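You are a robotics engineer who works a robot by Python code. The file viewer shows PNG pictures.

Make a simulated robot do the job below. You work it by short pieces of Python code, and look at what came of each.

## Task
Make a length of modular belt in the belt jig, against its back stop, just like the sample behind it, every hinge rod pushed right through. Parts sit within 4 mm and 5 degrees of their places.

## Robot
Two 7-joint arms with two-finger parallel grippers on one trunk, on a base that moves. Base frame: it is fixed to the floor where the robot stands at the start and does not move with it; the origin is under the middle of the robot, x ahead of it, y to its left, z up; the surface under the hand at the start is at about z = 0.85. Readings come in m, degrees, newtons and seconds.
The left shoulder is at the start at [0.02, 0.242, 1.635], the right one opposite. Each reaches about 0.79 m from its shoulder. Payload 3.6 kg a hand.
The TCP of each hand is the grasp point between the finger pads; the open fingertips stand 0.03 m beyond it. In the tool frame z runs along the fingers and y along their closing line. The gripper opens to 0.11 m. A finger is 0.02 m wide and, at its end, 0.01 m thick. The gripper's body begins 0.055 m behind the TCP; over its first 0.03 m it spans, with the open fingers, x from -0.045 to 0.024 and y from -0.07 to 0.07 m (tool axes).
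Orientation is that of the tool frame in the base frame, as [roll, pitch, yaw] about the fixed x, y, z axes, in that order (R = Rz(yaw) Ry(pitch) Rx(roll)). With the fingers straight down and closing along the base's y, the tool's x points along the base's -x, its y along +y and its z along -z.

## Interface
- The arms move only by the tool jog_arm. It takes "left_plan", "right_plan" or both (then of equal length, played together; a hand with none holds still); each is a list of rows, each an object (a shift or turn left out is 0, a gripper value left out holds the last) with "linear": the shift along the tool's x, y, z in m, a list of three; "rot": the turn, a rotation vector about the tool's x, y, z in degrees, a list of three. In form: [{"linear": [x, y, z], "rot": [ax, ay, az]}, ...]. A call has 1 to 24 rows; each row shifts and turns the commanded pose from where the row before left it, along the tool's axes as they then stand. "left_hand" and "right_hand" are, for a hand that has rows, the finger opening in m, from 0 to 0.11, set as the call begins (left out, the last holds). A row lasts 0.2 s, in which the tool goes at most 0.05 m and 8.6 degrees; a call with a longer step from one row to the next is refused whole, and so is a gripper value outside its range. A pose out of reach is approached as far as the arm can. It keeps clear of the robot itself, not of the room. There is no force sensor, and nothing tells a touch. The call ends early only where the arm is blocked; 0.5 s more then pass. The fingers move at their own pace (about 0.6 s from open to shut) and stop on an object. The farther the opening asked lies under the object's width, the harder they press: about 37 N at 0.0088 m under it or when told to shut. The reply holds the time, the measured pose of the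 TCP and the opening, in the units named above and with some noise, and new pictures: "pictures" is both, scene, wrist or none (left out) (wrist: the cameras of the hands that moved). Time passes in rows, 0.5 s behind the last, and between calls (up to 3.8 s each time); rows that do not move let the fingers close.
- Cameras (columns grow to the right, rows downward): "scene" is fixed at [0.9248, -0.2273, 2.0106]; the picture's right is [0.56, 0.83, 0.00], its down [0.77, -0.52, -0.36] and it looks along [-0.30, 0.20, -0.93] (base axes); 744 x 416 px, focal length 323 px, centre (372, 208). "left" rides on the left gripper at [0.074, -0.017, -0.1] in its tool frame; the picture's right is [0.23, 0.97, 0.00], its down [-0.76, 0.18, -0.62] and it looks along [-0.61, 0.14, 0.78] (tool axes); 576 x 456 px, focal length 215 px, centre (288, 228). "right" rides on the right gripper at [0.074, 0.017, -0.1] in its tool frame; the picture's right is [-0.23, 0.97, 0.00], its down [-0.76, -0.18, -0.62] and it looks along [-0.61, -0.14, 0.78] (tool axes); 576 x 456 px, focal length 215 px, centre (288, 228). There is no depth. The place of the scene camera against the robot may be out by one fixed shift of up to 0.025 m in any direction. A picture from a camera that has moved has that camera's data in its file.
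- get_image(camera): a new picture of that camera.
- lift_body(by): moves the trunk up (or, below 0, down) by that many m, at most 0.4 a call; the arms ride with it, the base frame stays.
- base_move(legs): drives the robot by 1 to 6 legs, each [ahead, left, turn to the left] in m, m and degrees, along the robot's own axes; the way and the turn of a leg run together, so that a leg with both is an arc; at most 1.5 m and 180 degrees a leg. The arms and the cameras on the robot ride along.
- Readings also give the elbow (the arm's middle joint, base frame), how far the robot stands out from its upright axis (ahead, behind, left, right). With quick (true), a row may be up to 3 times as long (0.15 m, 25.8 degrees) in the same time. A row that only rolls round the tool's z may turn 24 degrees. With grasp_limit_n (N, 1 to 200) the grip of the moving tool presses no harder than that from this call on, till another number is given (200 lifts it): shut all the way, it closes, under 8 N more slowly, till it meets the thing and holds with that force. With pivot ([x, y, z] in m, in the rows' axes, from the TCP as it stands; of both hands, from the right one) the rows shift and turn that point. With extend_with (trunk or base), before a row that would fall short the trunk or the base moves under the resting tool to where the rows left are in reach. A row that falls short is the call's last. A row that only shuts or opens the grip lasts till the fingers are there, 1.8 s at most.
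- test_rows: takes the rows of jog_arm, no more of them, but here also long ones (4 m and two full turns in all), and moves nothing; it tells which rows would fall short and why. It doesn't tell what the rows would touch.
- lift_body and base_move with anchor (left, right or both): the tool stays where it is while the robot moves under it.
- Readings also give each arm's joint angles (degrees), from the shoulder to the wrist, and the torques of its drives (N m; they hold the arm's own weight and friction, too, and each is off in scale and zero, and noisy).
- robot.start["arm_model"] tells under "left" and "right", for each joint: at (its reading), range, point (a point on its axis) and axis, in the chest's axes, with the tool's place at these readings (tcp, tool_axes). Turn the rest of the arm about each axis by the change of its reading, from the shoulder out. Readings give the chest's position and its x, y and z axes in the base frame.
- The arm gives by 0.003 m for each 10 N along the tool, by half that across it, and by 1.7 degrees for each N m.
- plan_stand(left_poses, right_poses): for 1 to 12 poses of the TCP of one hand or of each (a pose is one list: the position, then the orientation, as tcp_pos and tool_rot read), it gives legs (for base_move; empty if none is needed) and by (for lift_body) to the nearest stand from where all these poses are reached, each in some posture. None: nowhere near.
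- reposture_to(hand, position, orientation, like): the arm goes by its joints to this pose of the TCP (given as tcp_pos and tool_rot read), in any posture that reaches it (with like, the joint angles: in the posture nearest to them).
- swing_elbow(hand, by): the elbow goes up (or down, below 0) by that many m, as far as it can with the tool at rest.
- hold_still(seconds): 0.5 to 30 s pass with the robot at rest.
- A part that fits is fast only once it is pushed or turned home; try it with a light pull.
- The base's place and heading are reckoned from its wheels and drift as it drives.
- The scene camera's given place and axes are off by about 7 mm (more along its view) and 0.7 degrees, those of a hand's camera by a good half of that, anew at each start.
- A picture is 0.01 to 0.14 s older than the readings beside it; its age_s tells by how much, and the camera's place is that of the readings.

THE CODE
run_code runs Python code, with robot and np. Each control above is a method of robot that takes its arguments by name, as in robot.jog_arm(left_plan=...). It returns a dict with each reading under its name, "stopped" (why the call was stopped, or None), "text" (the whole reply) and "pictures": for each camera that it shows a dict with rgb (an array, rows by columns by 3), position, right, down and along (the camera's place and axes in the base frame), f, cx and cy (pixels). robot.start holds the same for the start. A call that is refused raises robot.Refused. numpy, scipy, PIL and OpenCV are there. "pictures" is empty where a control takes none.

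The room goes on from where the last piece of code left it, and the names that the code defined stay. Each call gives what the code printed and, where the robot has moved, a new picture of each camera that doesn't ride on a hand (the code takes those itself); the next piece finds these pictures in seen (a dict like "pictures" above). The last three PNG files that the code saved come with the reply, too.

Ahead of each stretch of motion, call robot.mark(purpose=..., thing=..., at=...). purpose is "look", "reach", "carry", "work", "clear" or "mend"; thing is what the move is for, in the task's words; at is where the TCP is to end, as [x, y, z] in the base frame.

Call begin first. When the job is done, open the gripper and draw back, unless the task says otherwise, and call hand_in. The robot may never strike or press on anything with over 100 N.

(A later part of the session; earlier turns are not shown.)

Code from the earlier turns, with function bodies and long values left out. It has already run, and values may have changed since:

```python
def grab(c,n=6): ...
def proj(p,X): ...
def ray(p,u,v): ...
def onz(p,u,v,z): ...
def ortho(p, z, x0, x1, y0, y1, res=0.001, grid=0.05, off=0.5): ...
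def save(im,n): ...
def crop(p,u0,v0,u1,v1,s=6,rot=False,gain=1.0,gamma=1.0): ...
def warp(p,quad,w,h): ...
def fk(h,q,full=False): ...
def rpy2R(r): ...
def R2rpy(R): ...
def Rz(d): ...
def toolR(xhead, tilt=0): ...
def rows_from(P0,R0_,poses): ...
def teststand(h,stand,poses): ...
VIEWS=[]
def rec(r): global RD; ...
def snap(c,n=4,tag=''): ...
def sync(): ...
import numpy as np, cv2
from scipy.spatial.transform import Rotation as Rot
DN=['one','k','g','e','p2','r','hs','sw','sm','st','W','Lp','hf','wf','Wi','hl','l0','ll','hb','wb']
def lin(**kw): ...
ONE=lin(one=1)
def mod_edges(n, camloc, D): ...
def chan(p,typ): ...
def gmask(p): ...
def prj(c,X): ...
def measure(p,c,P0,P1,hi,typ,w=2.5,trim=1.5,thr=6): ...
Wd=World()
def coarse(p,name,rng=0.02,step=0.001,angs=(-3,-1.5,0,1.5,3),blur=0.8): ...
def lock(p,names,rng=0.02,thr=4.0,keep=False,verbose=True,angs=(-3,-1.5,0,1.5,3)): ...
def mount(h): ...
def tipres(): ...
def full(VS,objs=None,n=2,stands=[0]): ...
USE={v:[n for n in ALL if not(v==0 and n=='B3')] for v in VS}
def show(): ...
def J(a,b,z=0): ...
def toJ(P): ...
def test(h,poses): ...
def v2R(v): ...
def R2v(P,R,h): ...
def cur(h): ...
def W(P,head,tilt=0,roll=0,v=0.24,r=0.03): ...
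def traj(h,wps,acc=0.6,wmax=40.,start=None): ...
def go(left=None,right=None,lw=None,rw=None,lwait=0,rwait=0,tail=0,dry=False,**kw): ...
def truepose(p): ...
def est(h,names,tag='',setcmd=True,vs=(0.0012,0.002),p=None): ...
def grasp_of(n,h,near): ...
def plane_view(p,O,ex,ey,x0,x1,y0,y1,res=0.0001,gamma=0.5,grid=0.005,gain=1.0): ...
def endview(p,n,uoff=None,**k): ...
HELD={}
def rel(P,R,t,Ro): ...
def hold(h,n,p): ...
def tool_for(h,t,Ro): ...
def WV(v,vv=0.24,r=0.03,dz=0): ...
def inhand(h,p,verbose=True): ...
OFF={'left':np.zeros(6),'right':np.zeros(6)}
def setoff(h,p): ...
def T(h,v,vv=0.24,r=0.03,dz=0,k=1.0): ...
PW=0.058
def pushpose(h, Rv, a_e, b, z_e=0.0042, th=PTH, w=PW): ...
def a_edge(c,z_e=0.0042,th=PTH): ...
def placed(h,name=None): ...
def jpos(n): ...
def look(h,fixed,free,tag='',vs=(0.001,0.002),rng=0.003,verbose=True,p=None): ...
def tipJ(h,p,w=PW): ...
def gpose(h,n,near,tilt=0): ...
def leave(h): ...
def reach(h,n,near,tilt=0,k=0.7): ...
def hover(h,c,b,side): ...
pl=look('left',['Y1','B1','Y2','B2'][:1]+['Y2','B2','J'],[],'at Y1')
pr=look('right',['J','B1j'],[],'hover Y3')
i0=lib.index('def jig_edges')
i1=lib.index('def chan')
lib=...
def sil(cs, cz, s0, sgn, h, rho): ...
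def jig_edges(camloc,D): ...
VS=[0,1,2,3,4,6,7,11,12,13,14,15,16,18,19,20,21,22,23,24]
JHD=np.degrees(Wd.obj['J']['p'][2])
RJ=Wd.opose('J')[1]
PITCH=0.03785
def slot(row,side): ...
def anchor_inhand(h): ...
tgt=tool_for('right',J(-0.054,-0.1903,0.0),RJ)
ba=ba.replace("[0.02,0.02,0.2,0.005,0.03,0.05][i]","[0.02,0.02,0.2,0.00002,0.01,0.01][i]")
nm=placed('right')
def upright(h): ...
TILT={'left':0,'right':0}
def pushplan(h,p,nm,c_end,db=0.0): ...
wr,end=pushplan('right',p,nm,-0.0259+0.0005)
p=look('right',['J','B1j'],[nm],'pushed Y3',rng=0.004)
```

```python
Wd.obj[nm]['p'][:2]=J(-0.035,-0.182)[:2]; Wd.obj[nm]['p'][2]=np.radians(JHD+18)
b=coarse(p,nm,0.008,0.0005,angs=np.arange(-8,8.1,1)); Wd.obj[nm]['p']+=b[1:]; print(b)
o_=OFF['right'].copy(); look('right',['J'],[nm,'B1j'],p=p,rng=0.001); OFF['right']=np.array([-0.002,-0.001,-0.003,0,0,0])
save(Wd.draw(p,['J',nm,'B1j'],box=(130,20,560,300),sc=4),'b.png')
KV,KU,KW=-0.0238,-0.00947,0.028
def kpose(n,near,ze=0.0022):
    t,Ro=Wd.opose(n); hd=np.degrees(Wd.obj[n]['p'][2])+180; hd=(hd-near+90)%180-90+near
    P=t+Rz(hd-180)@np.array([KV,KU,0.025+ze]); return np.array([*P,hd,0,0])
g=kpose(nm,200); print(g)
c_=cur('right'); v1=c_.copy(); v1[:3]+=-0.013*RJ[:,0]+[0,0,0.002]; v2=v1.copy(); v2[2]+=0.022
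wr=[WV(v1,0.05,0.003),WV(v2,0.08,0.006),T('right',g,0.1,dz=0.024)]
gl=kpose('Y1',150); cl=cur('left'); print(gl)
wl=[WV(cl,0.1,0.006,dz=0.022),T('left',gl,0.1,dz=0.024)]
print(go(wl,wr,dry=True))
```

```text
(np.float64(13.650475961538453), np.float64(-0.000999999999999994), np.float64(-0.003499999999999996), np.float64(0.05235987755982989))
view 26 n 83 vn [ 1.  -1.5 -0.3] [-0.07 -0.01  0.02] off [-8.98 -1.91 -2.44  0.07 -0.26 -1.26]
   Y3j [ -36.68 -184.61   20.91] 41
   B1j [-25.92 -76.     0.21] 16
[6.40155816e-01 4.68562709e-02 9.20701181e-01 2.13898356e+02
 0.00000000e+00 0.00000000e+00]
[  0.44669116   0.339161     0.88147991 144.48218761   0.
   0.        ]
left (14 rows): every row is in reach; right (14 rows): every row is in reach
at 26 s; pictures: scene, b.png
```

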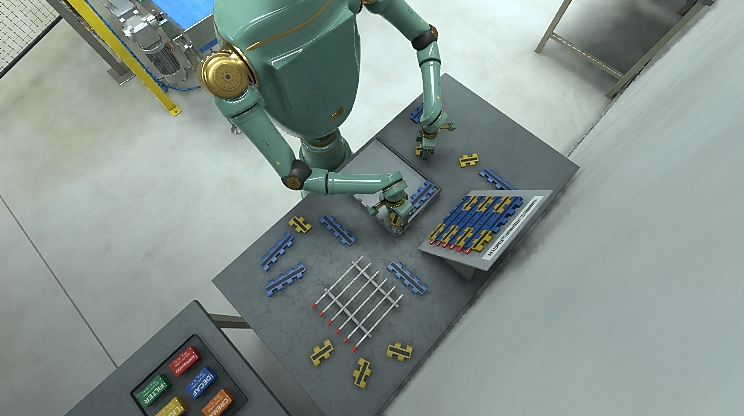

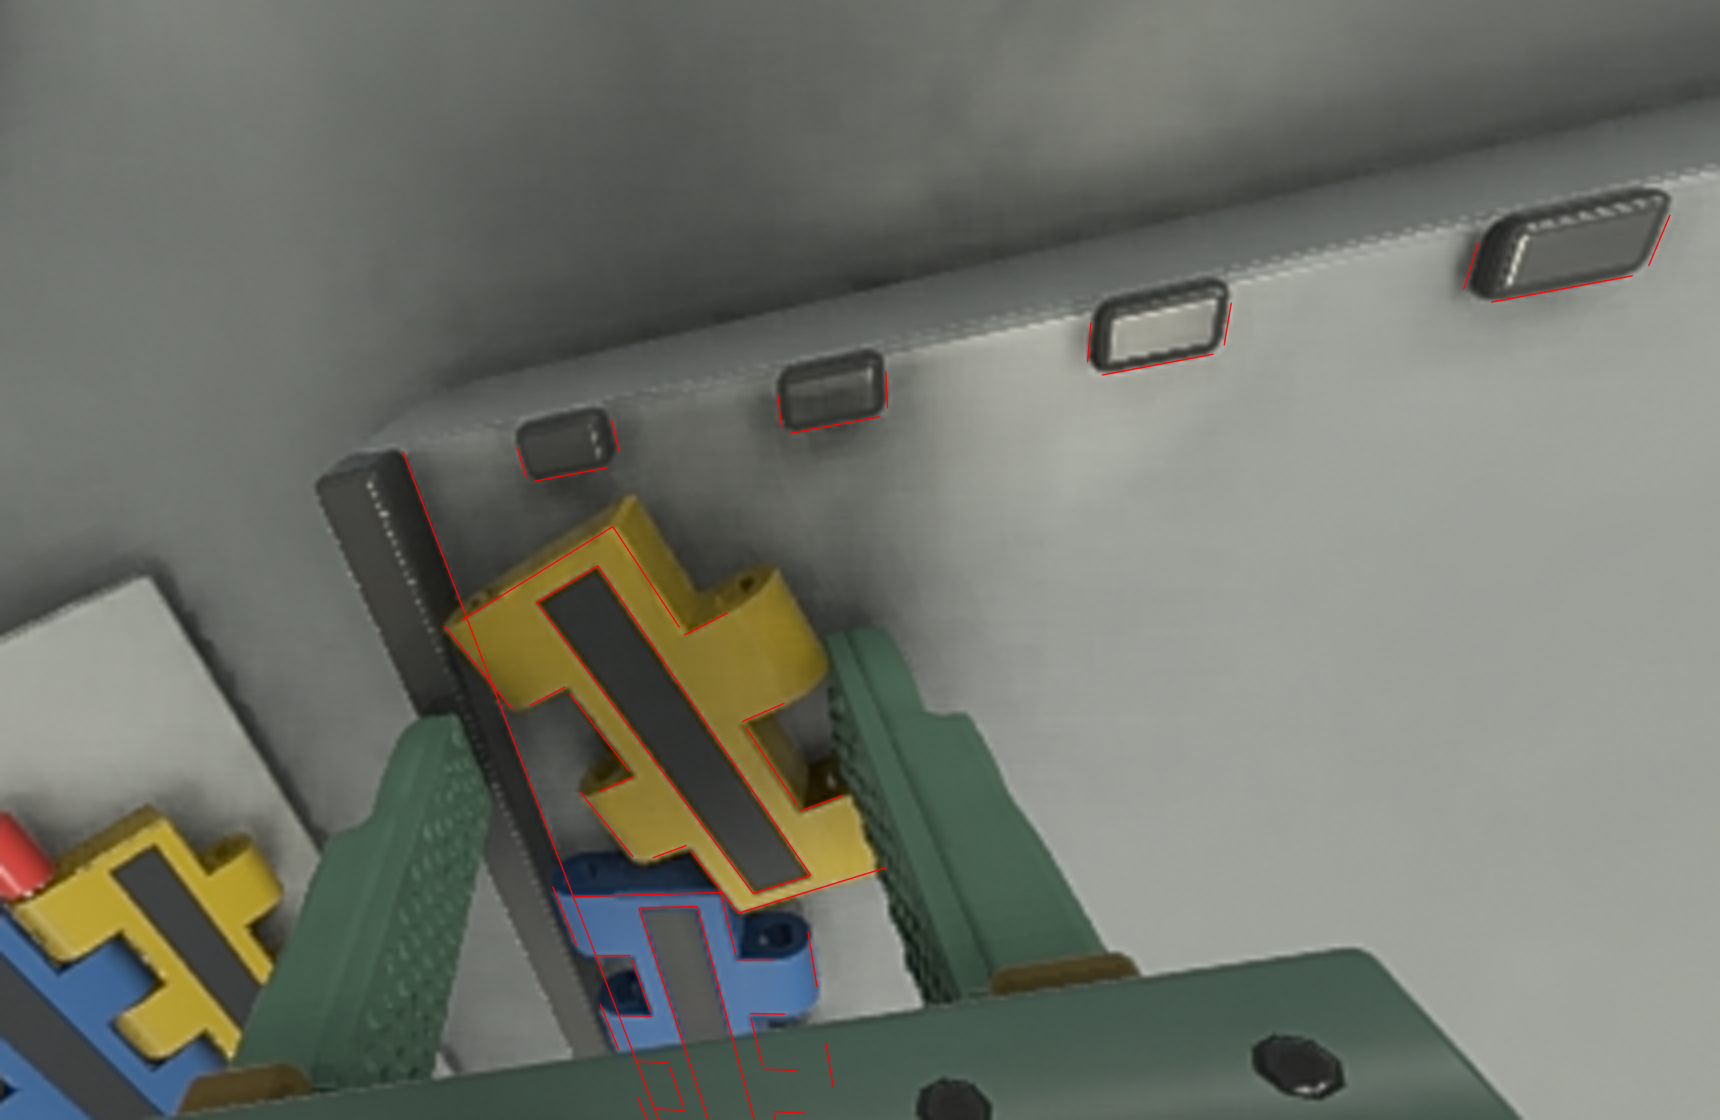

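```python
robot.mark(purpose='mend',thing='skewed yellow module of row 1',at=g[:3].tolist())
go(wl,wr)
pl=look('left',['Y1','B2','Y2','J','B3'],[],'pre Y1 k')
pr=look('right',['J'],[nm,'B1j'],'pre Y3 k')
save(Wd.draw(pl,['J','Y1','Y2','B3']),'a.png');save(Wd.draw(pr,['J',nm,'B1j']),'b.png')
```

```text
t=28.8 left rows=14 err mm [-2.1  1.5 -3.3] deg [ 0.03 -0.08  0.01] w 0.0659 q [19.5, 40.9, -46.5, 101.7, 72.4, -102.2, 26.2] chest z 1.3758
t=28.8 right rows=14 err mm [-2.9  0.9 -3.8] deg [-0.    0.36  0.4 ] w 0.0582 q [34.3, -2.9, -30.3, 67.5, 55.1, -120.6, 48.9] chest z 1.3758
view 27 n 73 vn [-0.7 -0.4 -0.1] [ 0.03  0.03 -0.09] off [-1.82 -0.17 -2.11  0.01 -0.09 -0.08]
view 28 n 96 vn [-0.7 -2.  -0.2] [-0.09  0.05 -0.03] off [-3.02  0.23 -3.17  0.3  -0.42 -0.17]
   Y3j [ -36.71 -184.72   20.73] 29
   B1j [-2.545e+01 -7.562e+01 -2.000e-02] 35
at 29 s; pictures: scene, a.png, b.png
```

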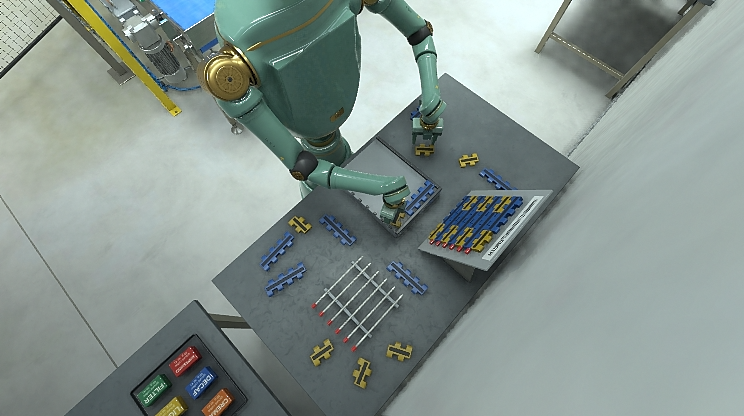

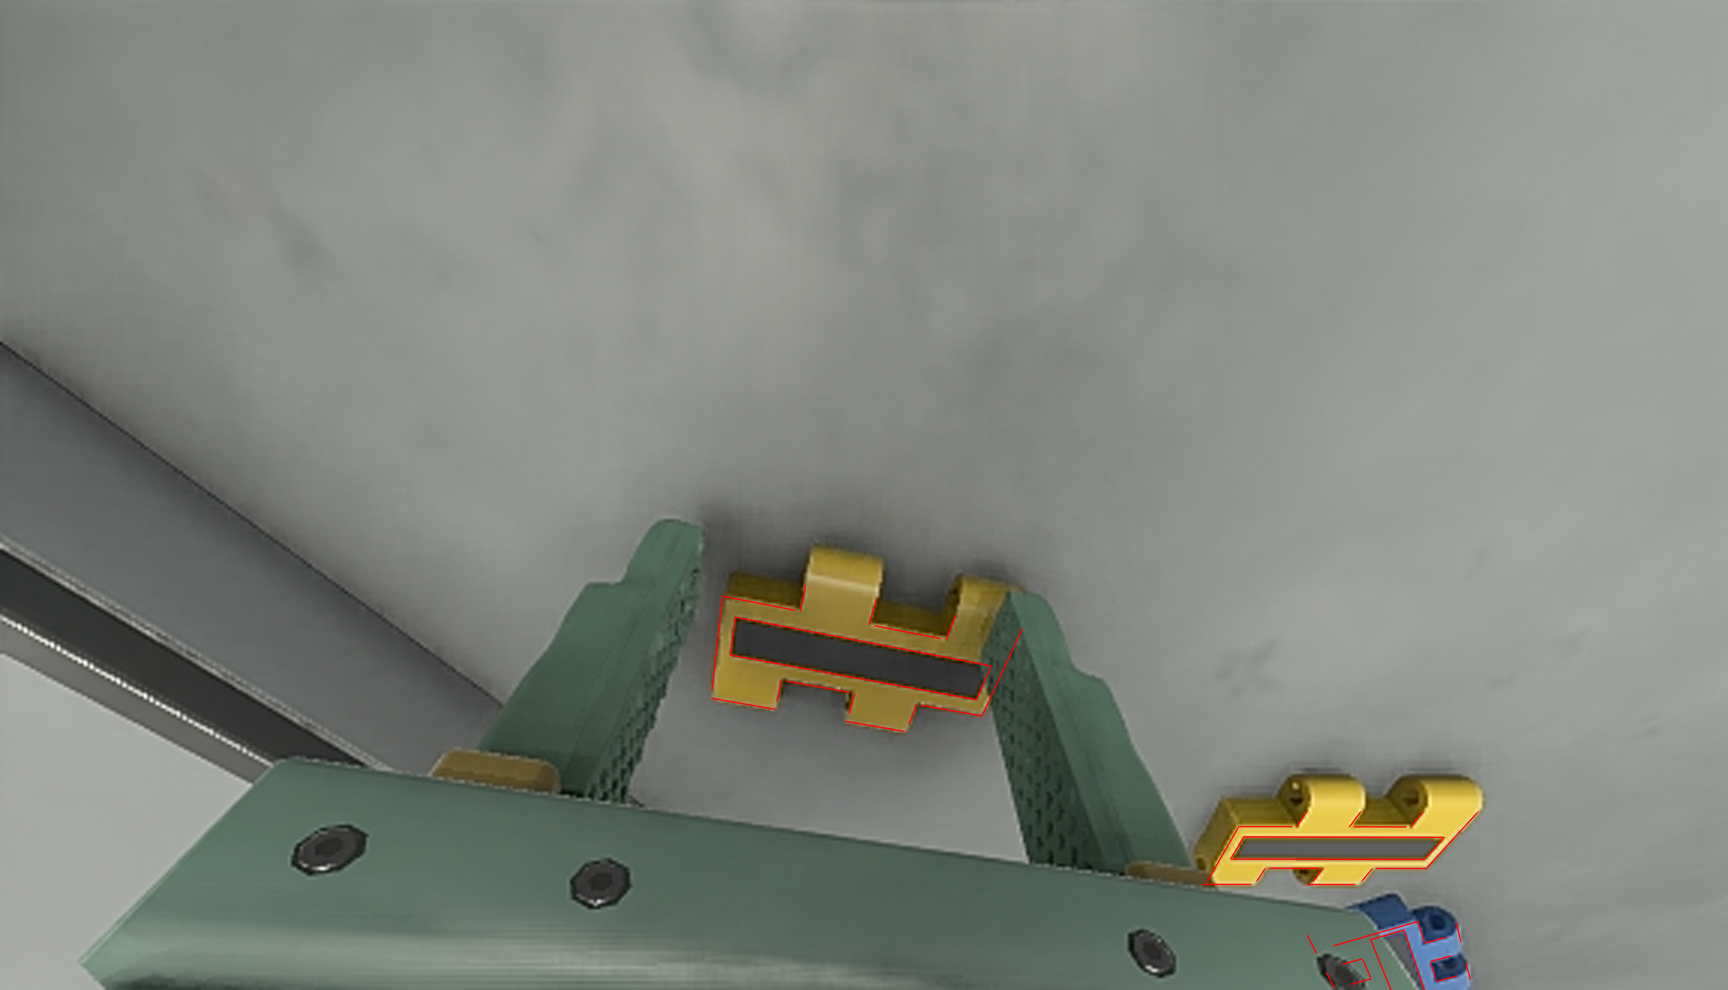

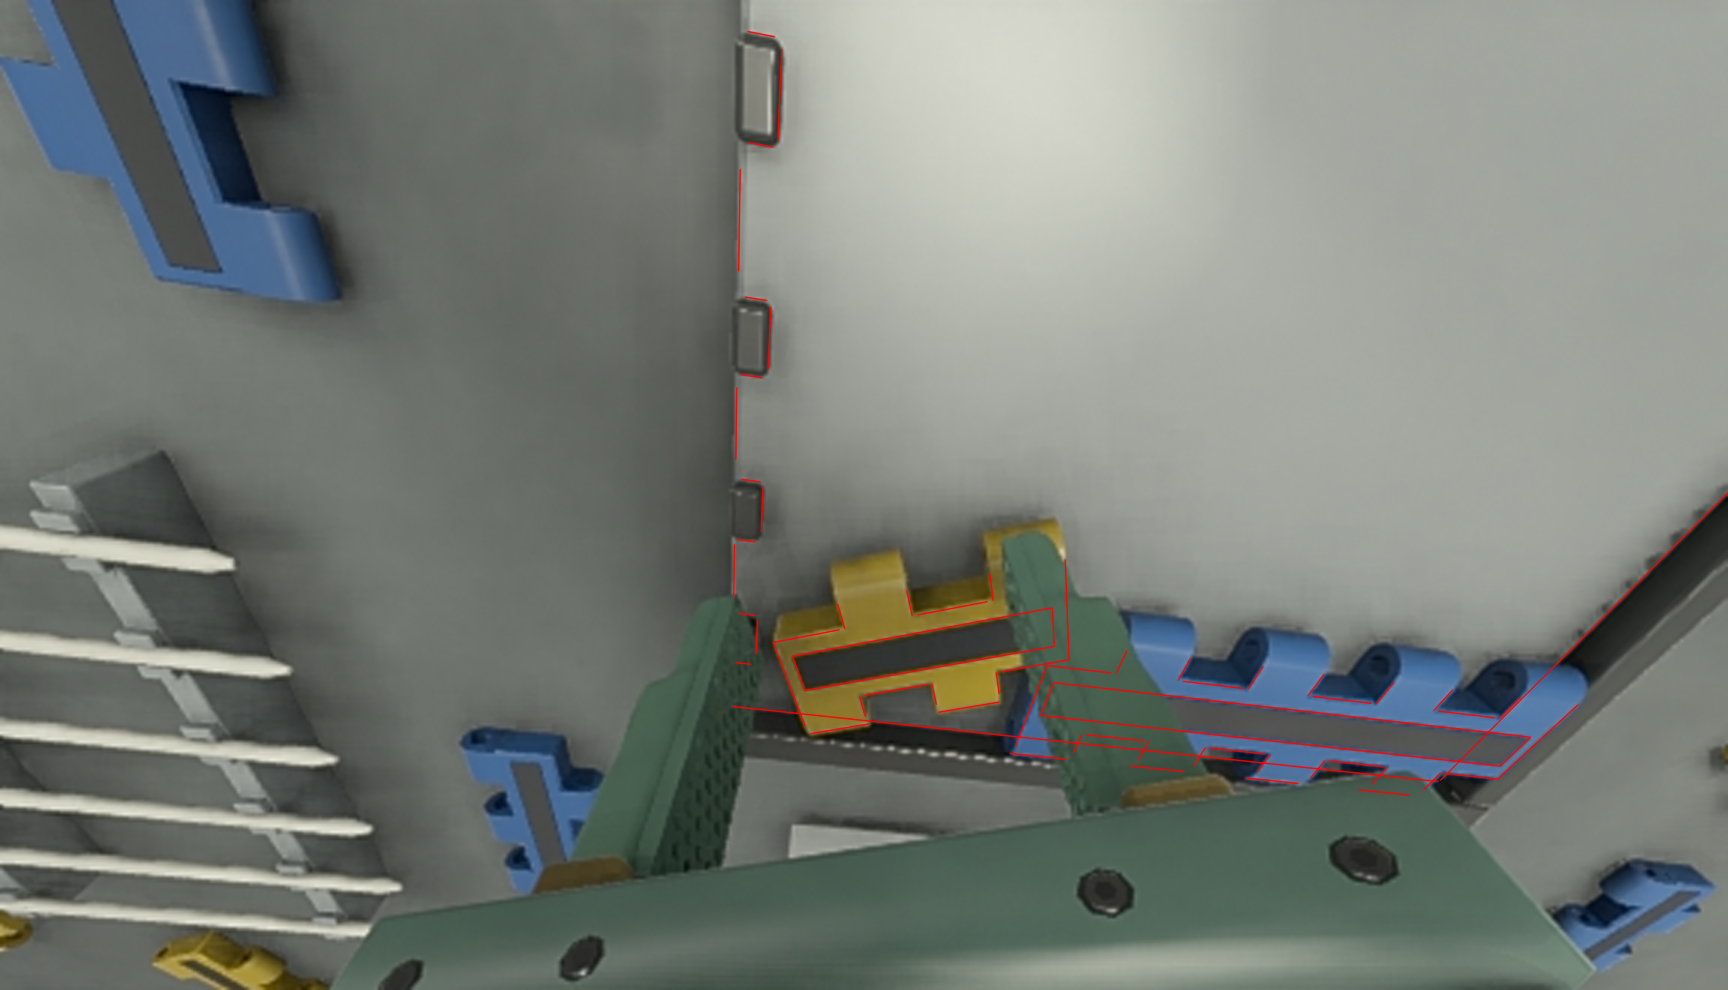

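```python
g=kpose(nm,200); gl=kpose('Y1',150)
go([T('left',gl,0.05)],[T('right',g,0.05)],lw=KW,rw=KW,lwait=1,rwait=1)
pl=look('left',['Y1','Y2','J','B3'],[],'at Y1 k')
pr=look('right',['J','B1j',nm,'B5'],[],'at Y3 k')
for h,p_,n_ in (('left',pl,'Y1'),('right',pr,nm)):
    P,R=truepose(p_); t,Ro=rel(P,R,*Wd.opose(n_)); print(h,np.round(t*1000,1),np.round(Rot.from_matrix(Ro).as_euler('xyz',degrees=True),2))
save(Wd.draw(pl,['J','Y1','Y2','B3'],box=(130,100,560,300),sc=4),'a.png');save(Wd.draw(pr,['J',nm,'B1j'],box=(130,100,560,300),sc=4),'b.png')
```

```text
t=30.3 left rows=4 err mm [-1.6  0.1 -1.4] deg [-0.03  0.   -0.17] w 0.0278 q [18.9, 39.0, -47.3, 97.7, 69.1, -98.4, 22.8] chest z 1.3758
t=30.3 right rows=4 err mm [-1.1 -0.8 -3.9] deg [0.07 0.2  0.38] w 0.0283 q [34.3, -2.1, -32.2, 63.5, 52.0, -112.8, 45.4] chest z 1.3758
view 29 n 56 vn [ 0.3 -0.2 -0.7] [-0.08  0.09 -0.  ] off [-1.01 -1.14 -1.   -0.18 -0.18  0.01]
view 30 n 92 vn [ 0.4 -0.6 -0.2] [-0.05  0.03 -0.01] off [-2.15 -1.08 -3.09  0.31 -0.24 -0.08]
left [-22.6   9.9  28.3] [-1.7991e+02  9.0000e-02  1.7981e+02]
right [-23.7  11.1  27.3] [-179.91   -0.18 -179.99]
at 30 s; pictures: scene, a.png, b.png
```

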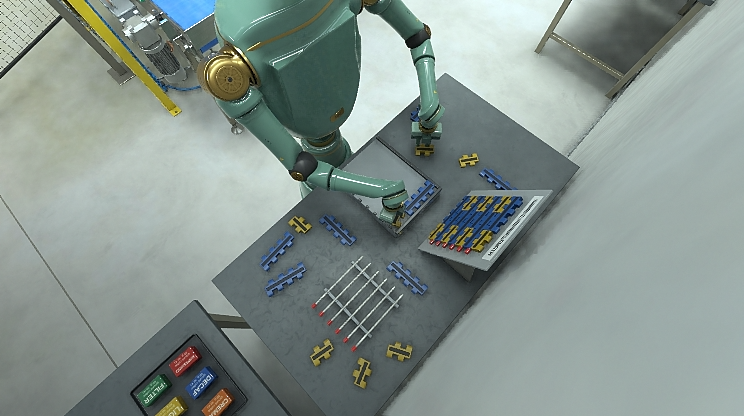

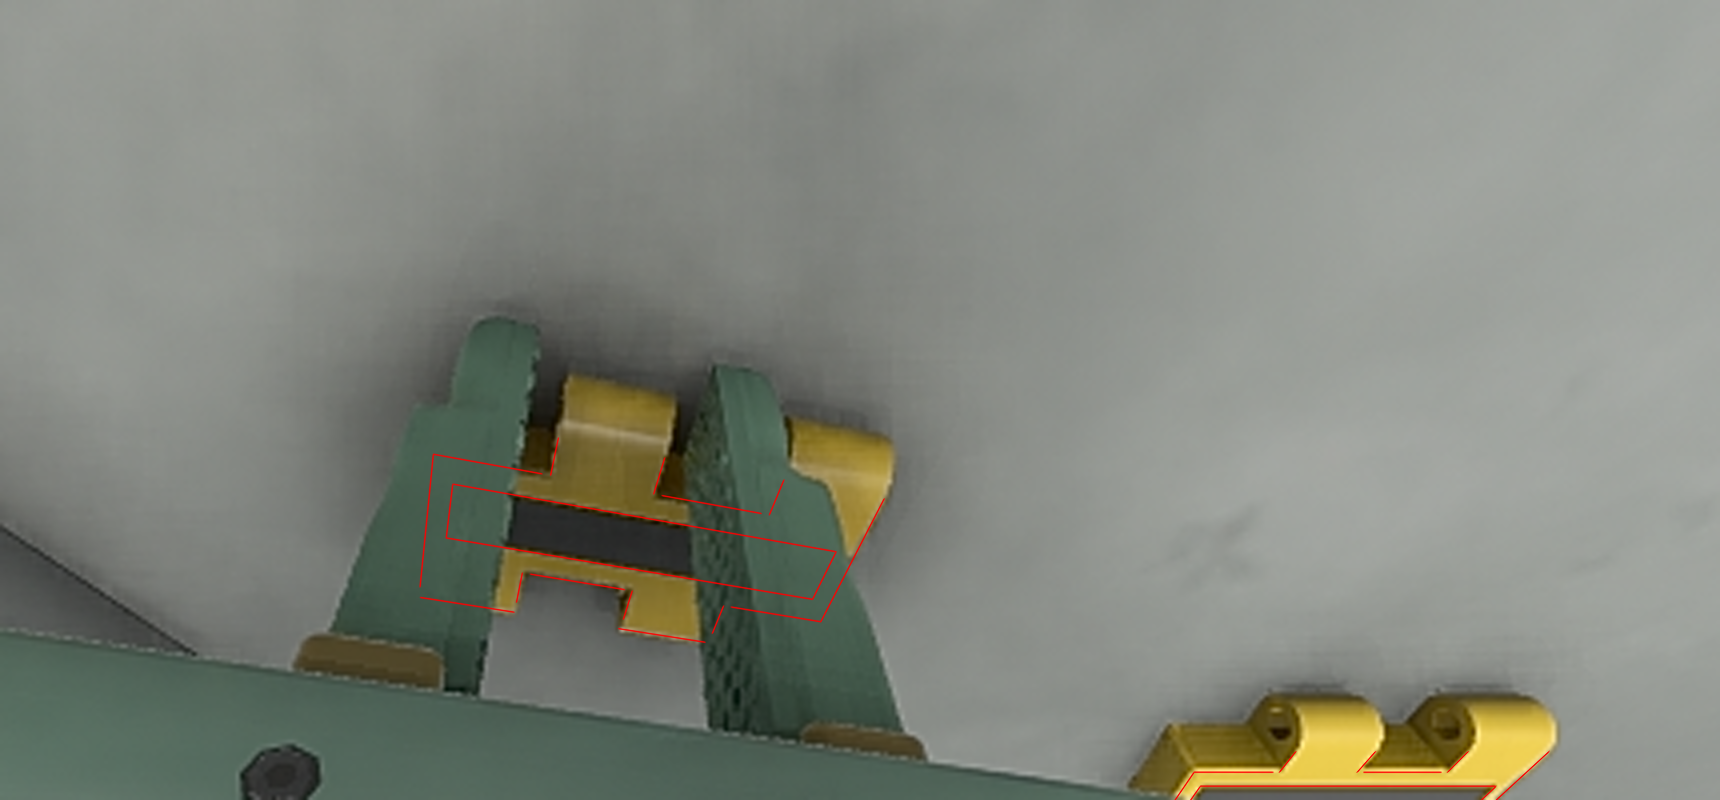

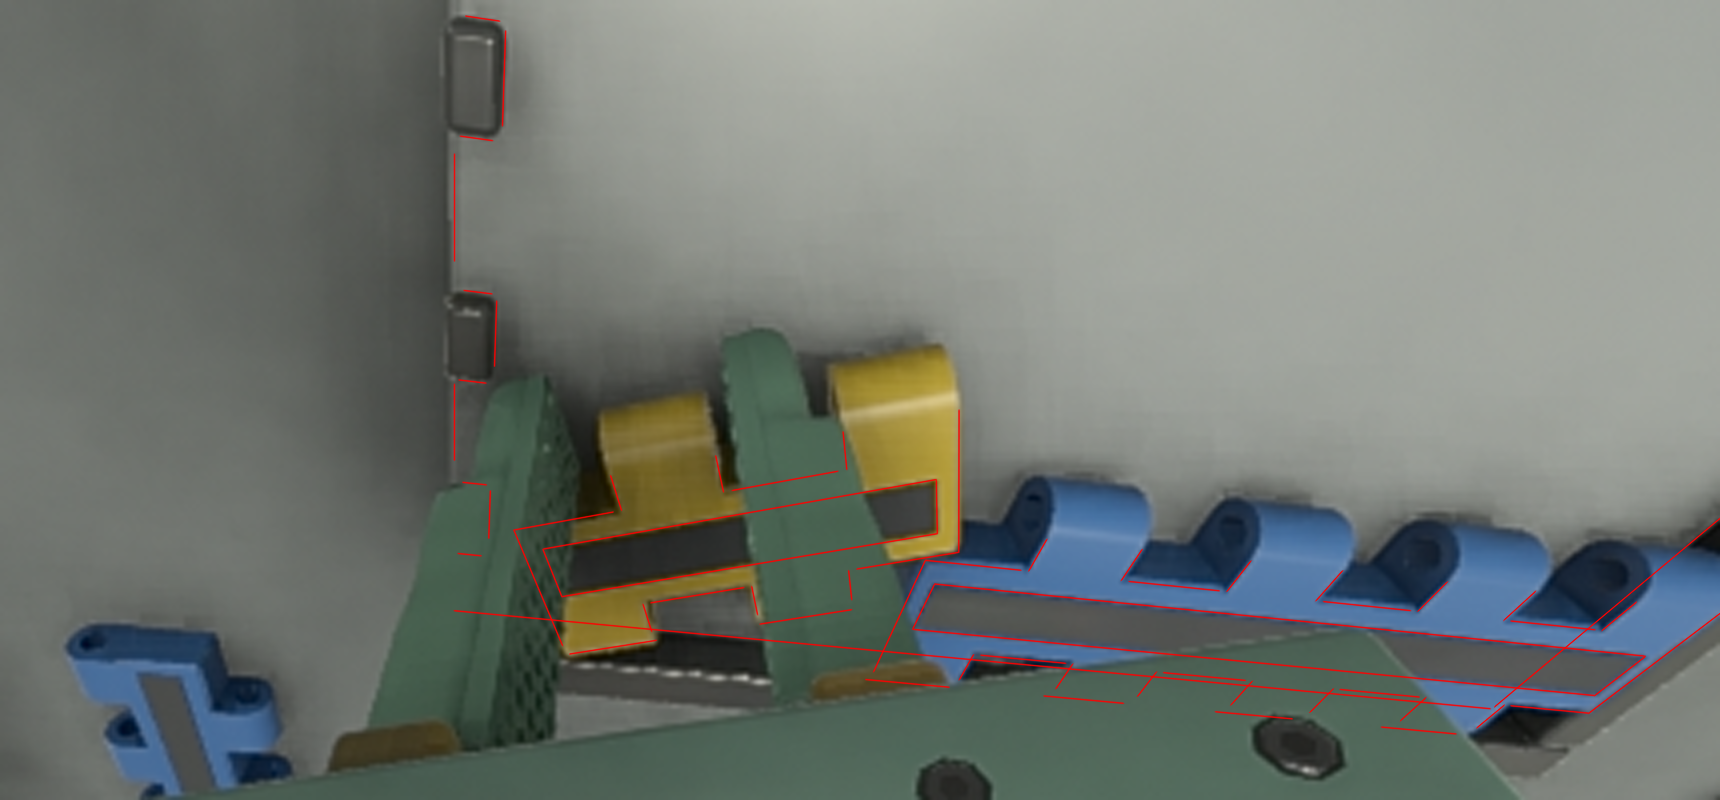

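```python
def hold(h,n,p):
    P,R=truepose(p); t,Ro=rel(P,R,*Wd.opose(n))
    if Ro[0,0]>0: Ro=Ro@Rz(180)
    e=Rot.from_matrix(np.diag([-1,1,-1])@Ro).as_euler('xyz'); Ro=np.diag([-1,1,-1])@Rot.from_euler('y',e[1]).as_matrix()
    t[1]=-KU; HELD[h]=[n,t,Ro]; print('grip',n,np.round(t*1000,1),round(np.degrees(e[1]),2))
def tool_for(h,t,Ro):
    n,tm,Rm=HELD[h]; R=Ro@Rm.T; return R2v(t-R@tm,R,h)
def at(h,c,b,z): return tool_for(h,J(c,b,z),RJ)
def inhand(h,p,verbose=True,rng=0.002):
    n,tm,Rm=HELD[h]; P,R=truepose(p); t=P+R@tm; Ro=R@Rm; e=Rot.from_matrix(Ro).as_euler('xyz')
    Wd.obj['H']={'t':n[0],'z':'T','p':np.array([t[0],t[1],e[2],t[2],e[0],e[1]])}
    keepm=Wd.meas.get(p['id'],[])
    b=coarse(p,'H',rng,0.0005,angs=np.arange(-2,2.1,1)); Wd.obj['H']['p'][:3]+=b[1:]
    for w in (3,2,2):
        Wd.measure(p,['H'],w=w); Wd.solve([p['id']],objs=['H'],vn=False,iters=3,verbose=False)
    nmz=len(Wd.meas[p['id']]); Wd.meas[p['id']]=keepm
    t2,R2=rel(P,R,*Wd.opose('H'))
    if verbose: print('in hand',n,nmz,np.round(t2*1000,1),'moved',np.round((t2-tm)*1000,1),np.round(np.degrees(Rot.from_matrix(R2@Rm.T).as_rotvec()),2),'sd',np.round(Wd.sd*[1000,1000,57,1000,57,57],2))
    HELD[h]=[n,t2,R2]
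    t,Ro=Wd.opose('H'); print('  module in jig frame',np.round(toJ(t)*1000,1),np.round(Rot.from_matrix(RJ.T@Ro).as_euler('xyz',degrees=True),2))
hold('right',nm,pr); HELD['right'][0]='Y3'
c0,b0=-0.0256,-0.1903
c_=cur('right'); v1=c_.copy(); v1[:3]+=-0.005*RJ[:,0]+[0,0,0.02]
wr=[WV(v1,0.06,0.006),T('right',at('right',c0-0.032,b0,0.032),0.08,0.004),T('right',at('right',c0-0.02,b0,0.02),0.05)]
print(go(right=wr,dry=True))
go(right=wr,rw=0.008,rwait=1)
p=look('right',['J','B1j','B5'],[],'B Y3'); inhand('right',p)
save(Wd.draw(p,['J','H','B1j'],box=(130,60,560,300),sc=4),'b.png')
```

```text
grip Y3j [-23.7   9.5  27.3] 0.18
right (7 rows): every row is in reach
t=32.7 right rows=8 err mm [-1.3  0.2 -3.4] deg [-0.09  0.31  0.52] w 0.017 q [29.9, -5.5, -25.6, 71.4, 49.8, -122.8, 68.3] chest z 1.3758
view 31 n 158 vn [-1.   0.5 -1.2] [-0.02  0.09 -0.03] off [-1.93 -0.6  -2.7   0.43 -0.46  0.1 ]
in hand Y3 19 [-23.6   9.2  27.3] moved [ 0.1 -0.2  0. ] [0.2 0.1 0.2] sd [0.12 0.15 0.42 0.02 0.45 0.43]
  module in jig frame [ -45.5 -190.1   20.3] [-0.39  0.32 -0.09]
at 33 s; pictures: scene, b.png
```

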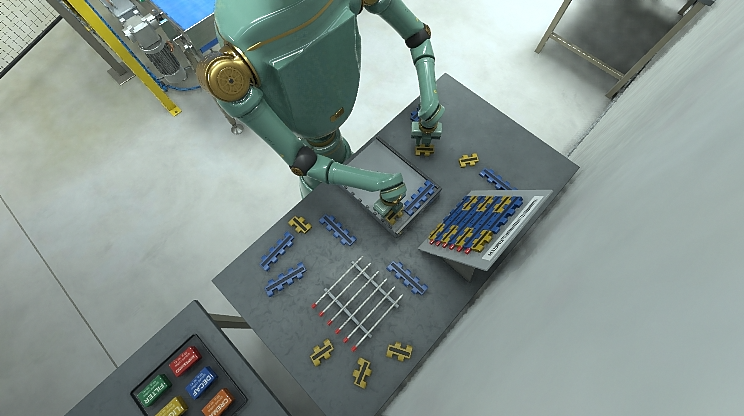

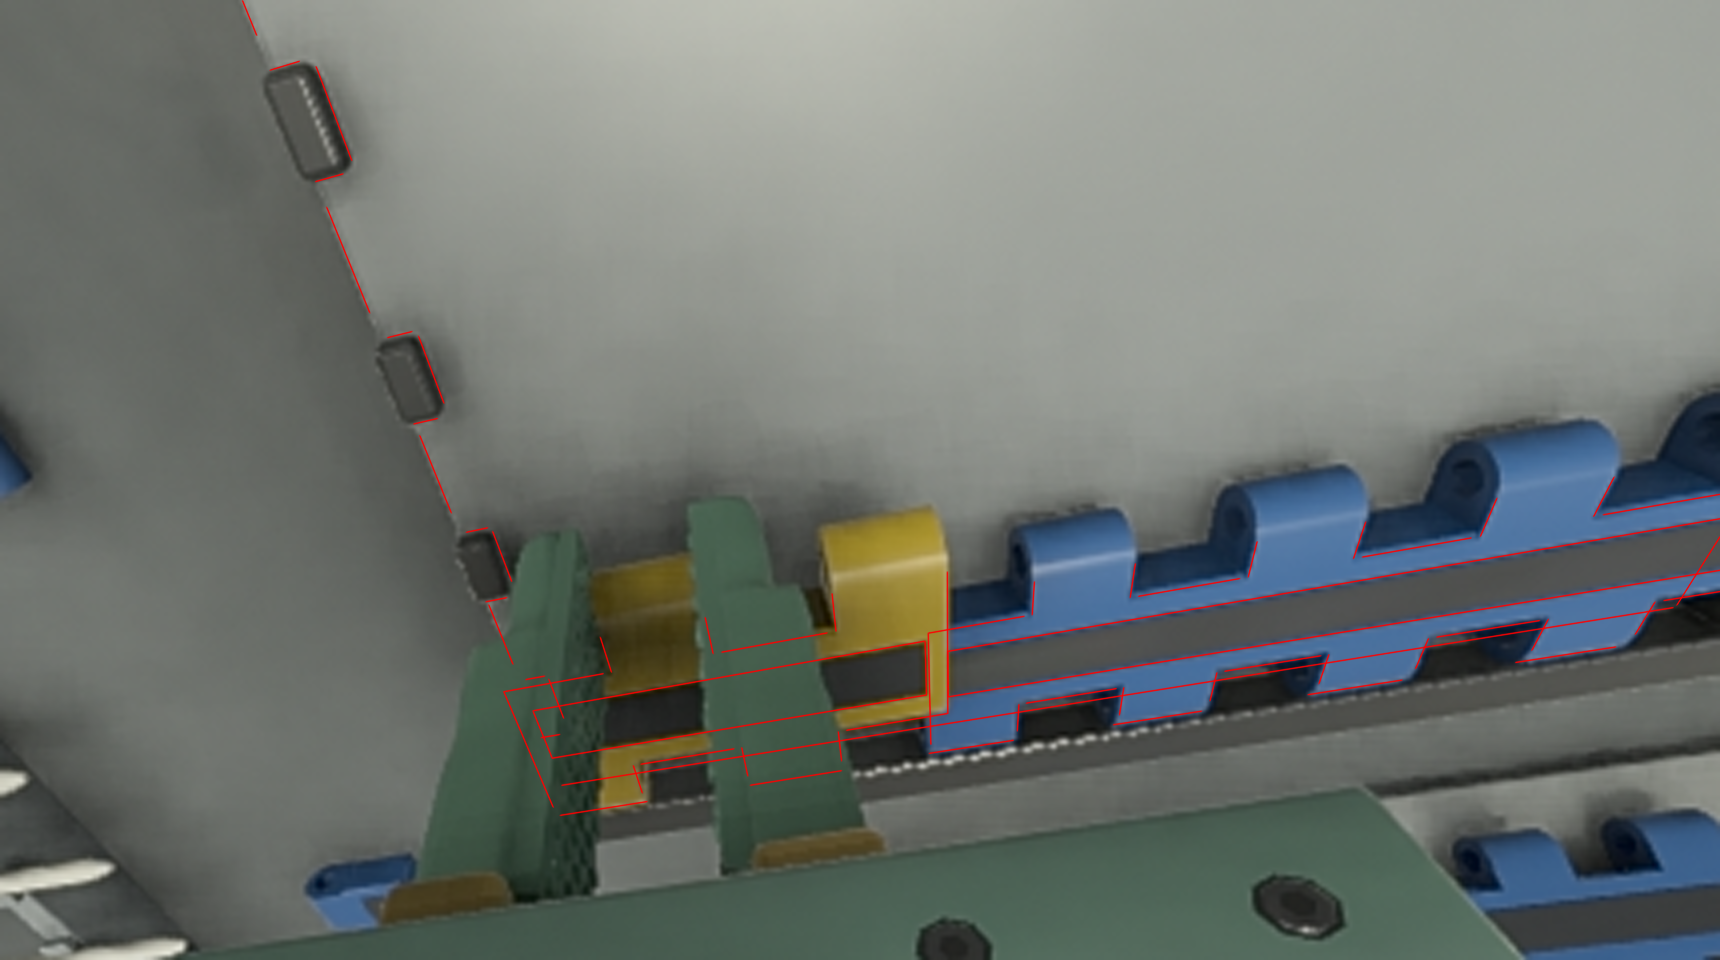

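```python
ba=ba.replace("[0.02,0.02,0.2,0.00002,0.01,0.01][i]","([0.02,0.02,0.2] if len(s.obj[n]['p'])==3 else [0.02,0.02,0.0012,0.00002,0.001,0.004])[i]"); exec(ba); Wd.__class__=World
def slot(row,side):
    blue=(row%2==0)==(side=='L')
    return (-0.0256-0.0379*row, {('L',True):-0.0763,('L',False):-0.0384,('R',True):-0.1521,('R',False):-0.1900}[(side,blue)])
def insert(h,c,b,dz=-0.0003):
    return [T(h,at(h,c-0.015,b,0.015),0.03,0.002),T(h,at(h,c,b,dz),0.03)]
c0,b0=slot(0,'R')
go(right=insert('right',c0+0.0003,b0))
p=look('right',['J','B1j','B5'],[],'in Y3'); inhand('right',p)
save(Wd.draw(p,['J','H','B1j'],box=(130,60,560,300),sc=4),'b.png')
```

```text
t=34.1 right rows=5 err mm [-3.3  1.7 -3.7] deg [-0.04  0.14  0.43] w 0.017 q [34.3, -5.2, -27.9, 61.0, 47.0, -111.8, 62.8] chest z 1.3758
view 32 n 124 vn [ 1.  -0.9 -1.1] [-0.25  0.08 -0.04] off [-2.27  0.8  -2.66  0.28 -0.36  0.21]
in hand Y3 18 [-23.5   9.2  27.3] moved [ 0.1 -0.1 -0. ] [ 0.22 -0.1   1.62] sd [0.11 0.11 0.07 0.02 0.06 0.22]
  module in jig frame [ -25.3 -188.7   -0.2] [-0.32 -0.2  -1.77]
at 34 s; pictures: scene, b.png
```

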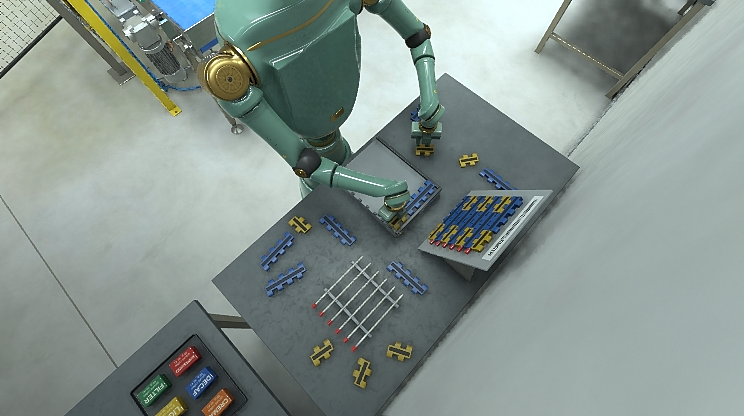

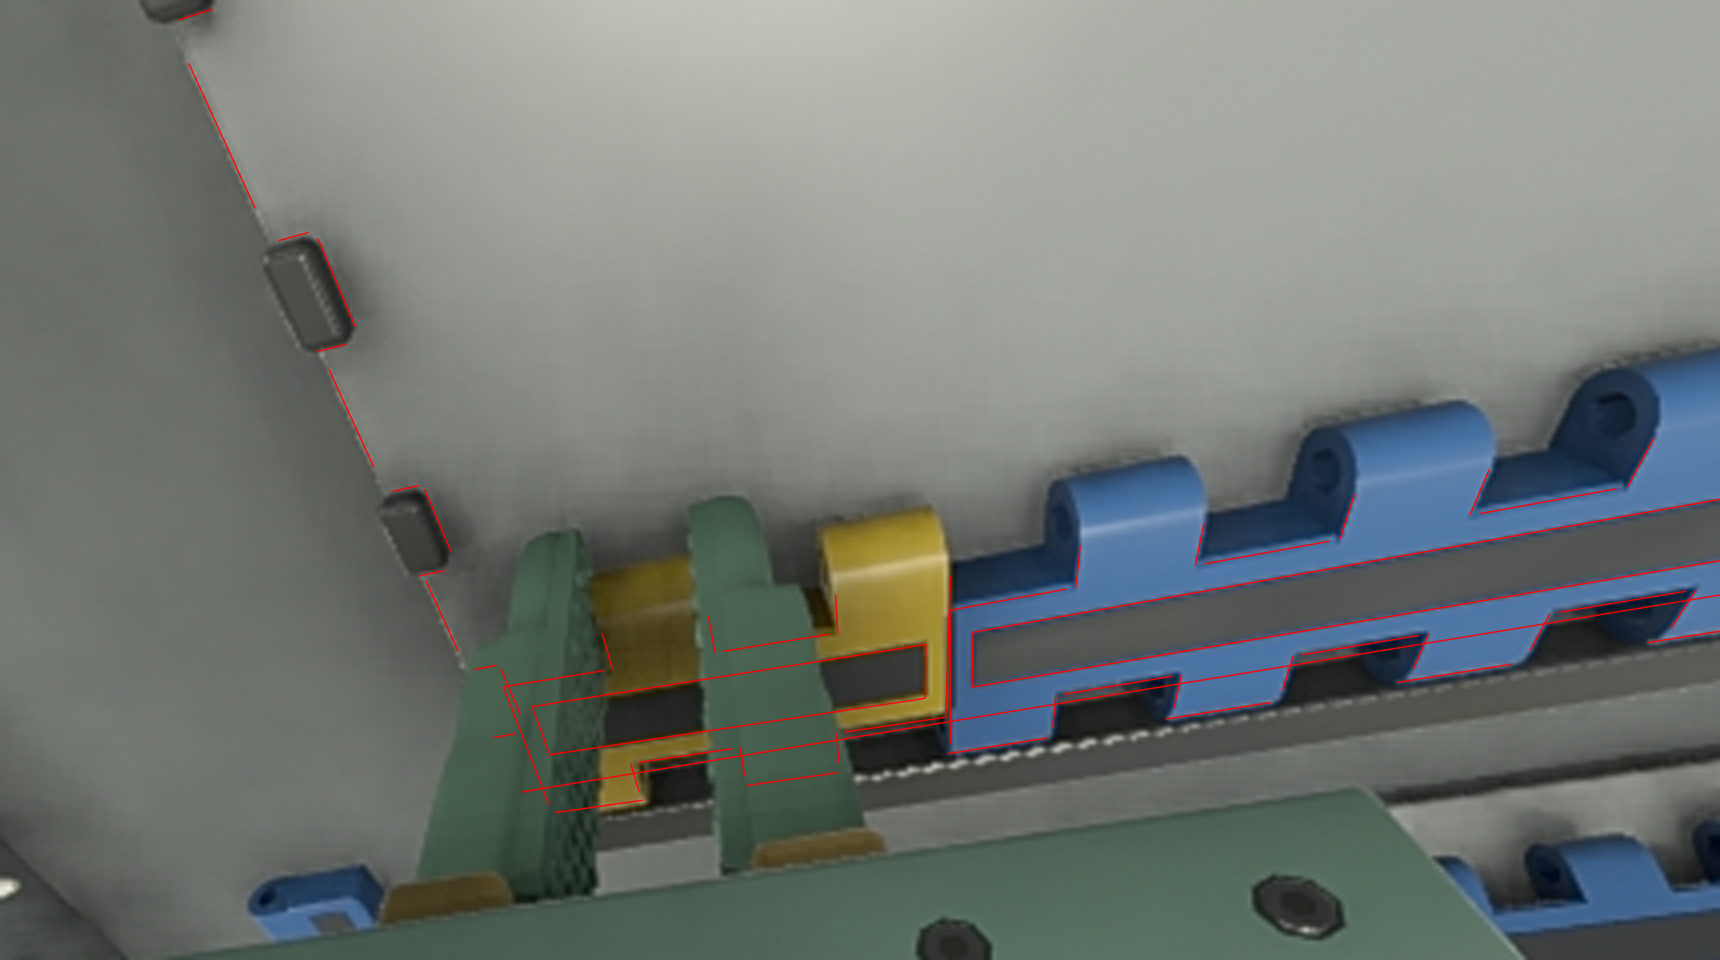

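```python
import inspect
def inhand(h,p,verbose=True,rng=0.002,free=False):
    n,tm,Rm=HELD[h]; P,R=truepose(p); t=P+R@tm; Ro=R@Rm; e=Rot.from_matrix(Ro).as_euler('xyz')
    Wd.obj['H']={'t':n[0],'z':'T','p':np.array([t[0],t[1],e[2],t[2],e[0],e[1]])}
    keepm=Wd.meas.get(p['id'],[])
    b=coarse(p,'H',rng,0.0005,angs=[0]); Wd.obj['H']['p'][:3]+=b[1:]
    for w in (3,2,2):
        Wd.measure(p,['H'],w=w); Wd.solve([p['id']],objs=['H'],vn=False,iters=3,verbose=False)
    M=Wd.meas[p['id']]; Wd.meas[p['id']]=keepm
    t2,R2=rel(P,R,*Wd.opose('H'))
    if verbose: print('in hand',n,len(M),'score',round(b[0],1),np.round(t2*1000,1),'moved',np.round((t2-tm)*1000,1),np.round(np.degrees(Rot.from_matrix(R2@Rm.T).as_rotvec()),2),'res',round(float(np.median([abs(m[5]) for m in M])),2))
    HELD[h]=[n,t2,R2]
    t,Ro=Wd.opose('H'); print('  module in jig frame',np.round(toJ(t)*1000,1),np.round(Rot.from_matrix(RJ.T@Ro).as_euler('xyz',degrees=True),2))
HELD['right'][2]=np.diag([-1.,1,-1]); inhand('right',p); placed('right')
BELT=['B1j','Y3j']
def up(h,dz=0.05,back=0.004):
    c=cur(h); v=c.copy(); v[2]+=0.016; v[:3]-=0.001*RJ[:,0]; u=c.copy(); u[2]+=dz; u[:3]-=back*RJ[:,0]
    return [WV(v,0.1,0.004),WV(u,0.2,0.03)]
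def reach(h,n,near,k=0.5,z=None):
    g=kpose(n,near); z=z or Wd.Z['P']+0.07
    return [T(h,g,0.24,0.04,dz=z-g[2],k=k),T(h,g,0.12,dz=0.024,k=k)]
def carry(h,c,b,side,k=1.0,via=None):
    c_=cur(h); v=c_.copy(); v[2]=Wd.Z['P']+0.068; db=-0.004
    w=[WV(v,0.18,0.035)]+(via or [])
    return w+[T(h,at(h,c-0.045,b+db,0.045),0.24,0.015,k=k),T(h,at(h,c-0.02,b+db,0.02),0.07,k=k)]
hold('left','Y1',pl)
c1,b1=slot(1,'L'); wl=carry('left',c1,b1,'L'); wr=up('right')+reach('right','B4',197)
print(go(wl,wr,lwait=1,rwait=1,dry=True))
robot.mark(purpose='carry',thing='yellow module of row 2 (right hand reaches for the blue one)',at=at('left',c1,b1,0)[:3].tolist())
go(wl,wr,lw=0.008,rw=KW,lwait=1,rwait=1)
pr=look('right',['B4','B5','B6','Y4'],[],'pre B4')
pl=look('left',['J'],BELT,'B Y1',rng=0.001); inhand('left',pl)
save(Wd.draw(pl,['J','H']+BELT),'a.png');save(Wd.draw(pr,['B4','B5','B6','Y4']),'b.png')
```

```text
in hand Y3 19 score 6.2 [-23.7   9.3  27.3] moved [-0.2  0.1  0. ] [-0.    0.08  0.01] res 0.28
  module in jig frame [ -25.2 -188.6   -0.2] [ 0.09 -0.3   0.04]
grip Y1 [-22.6   9.5  28.3] -0.09
left (15 rows): every row is in reach; right (15 rows): every row is in reach
t=37.9 left rows=15 err mm [-0.8  0.5 -1.3] deg [-0.01 -0.01 -0.47] w 0.0169 q [35.8, 11.4, -52.9, 82.4, 72.7, -117.5, 88.5] chest z 1.3759
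t=37.9 right rows=15 err mm [ 0.4  1.3 -1. ] deg [-0.18  0.24  0.2 ] w 0.0279 q [-15.2, 21.4, 24.2, 104.1, 65.7, -117.7, 18.9] chest z 1.3759
view 33 n 125 vn [-0.   0.3 -0.4] [ 0.06 -0.   -0.02] off [ 1.22  0.15 -1.06  0.23 -0.29  0.12]
view 34 n 70 vn [ 0.2 -0.3 -0.2] [-0.04  0.04 -0.04] off [-1.96 -1.37 -1.73 -0.32 -0.12  0.04]
   B1j [-2.531e+01 -7.592e+01  1.000e-02] 20
   Y3j [-2.5590e+01 -1.8907e+02 -8.0000e-02] 19
in hand Y1 11 score 5.0 [-23.    9.5  28.3] moved [-0.4  0.   0. ] [ 0.   -0.02 -0.01] res 0.15
  module in jig frame [-84.  -42.5  19.3] [-0.03 -0.08 -0.13]
at 38 s; pictures: scene, a.png, b.png
```

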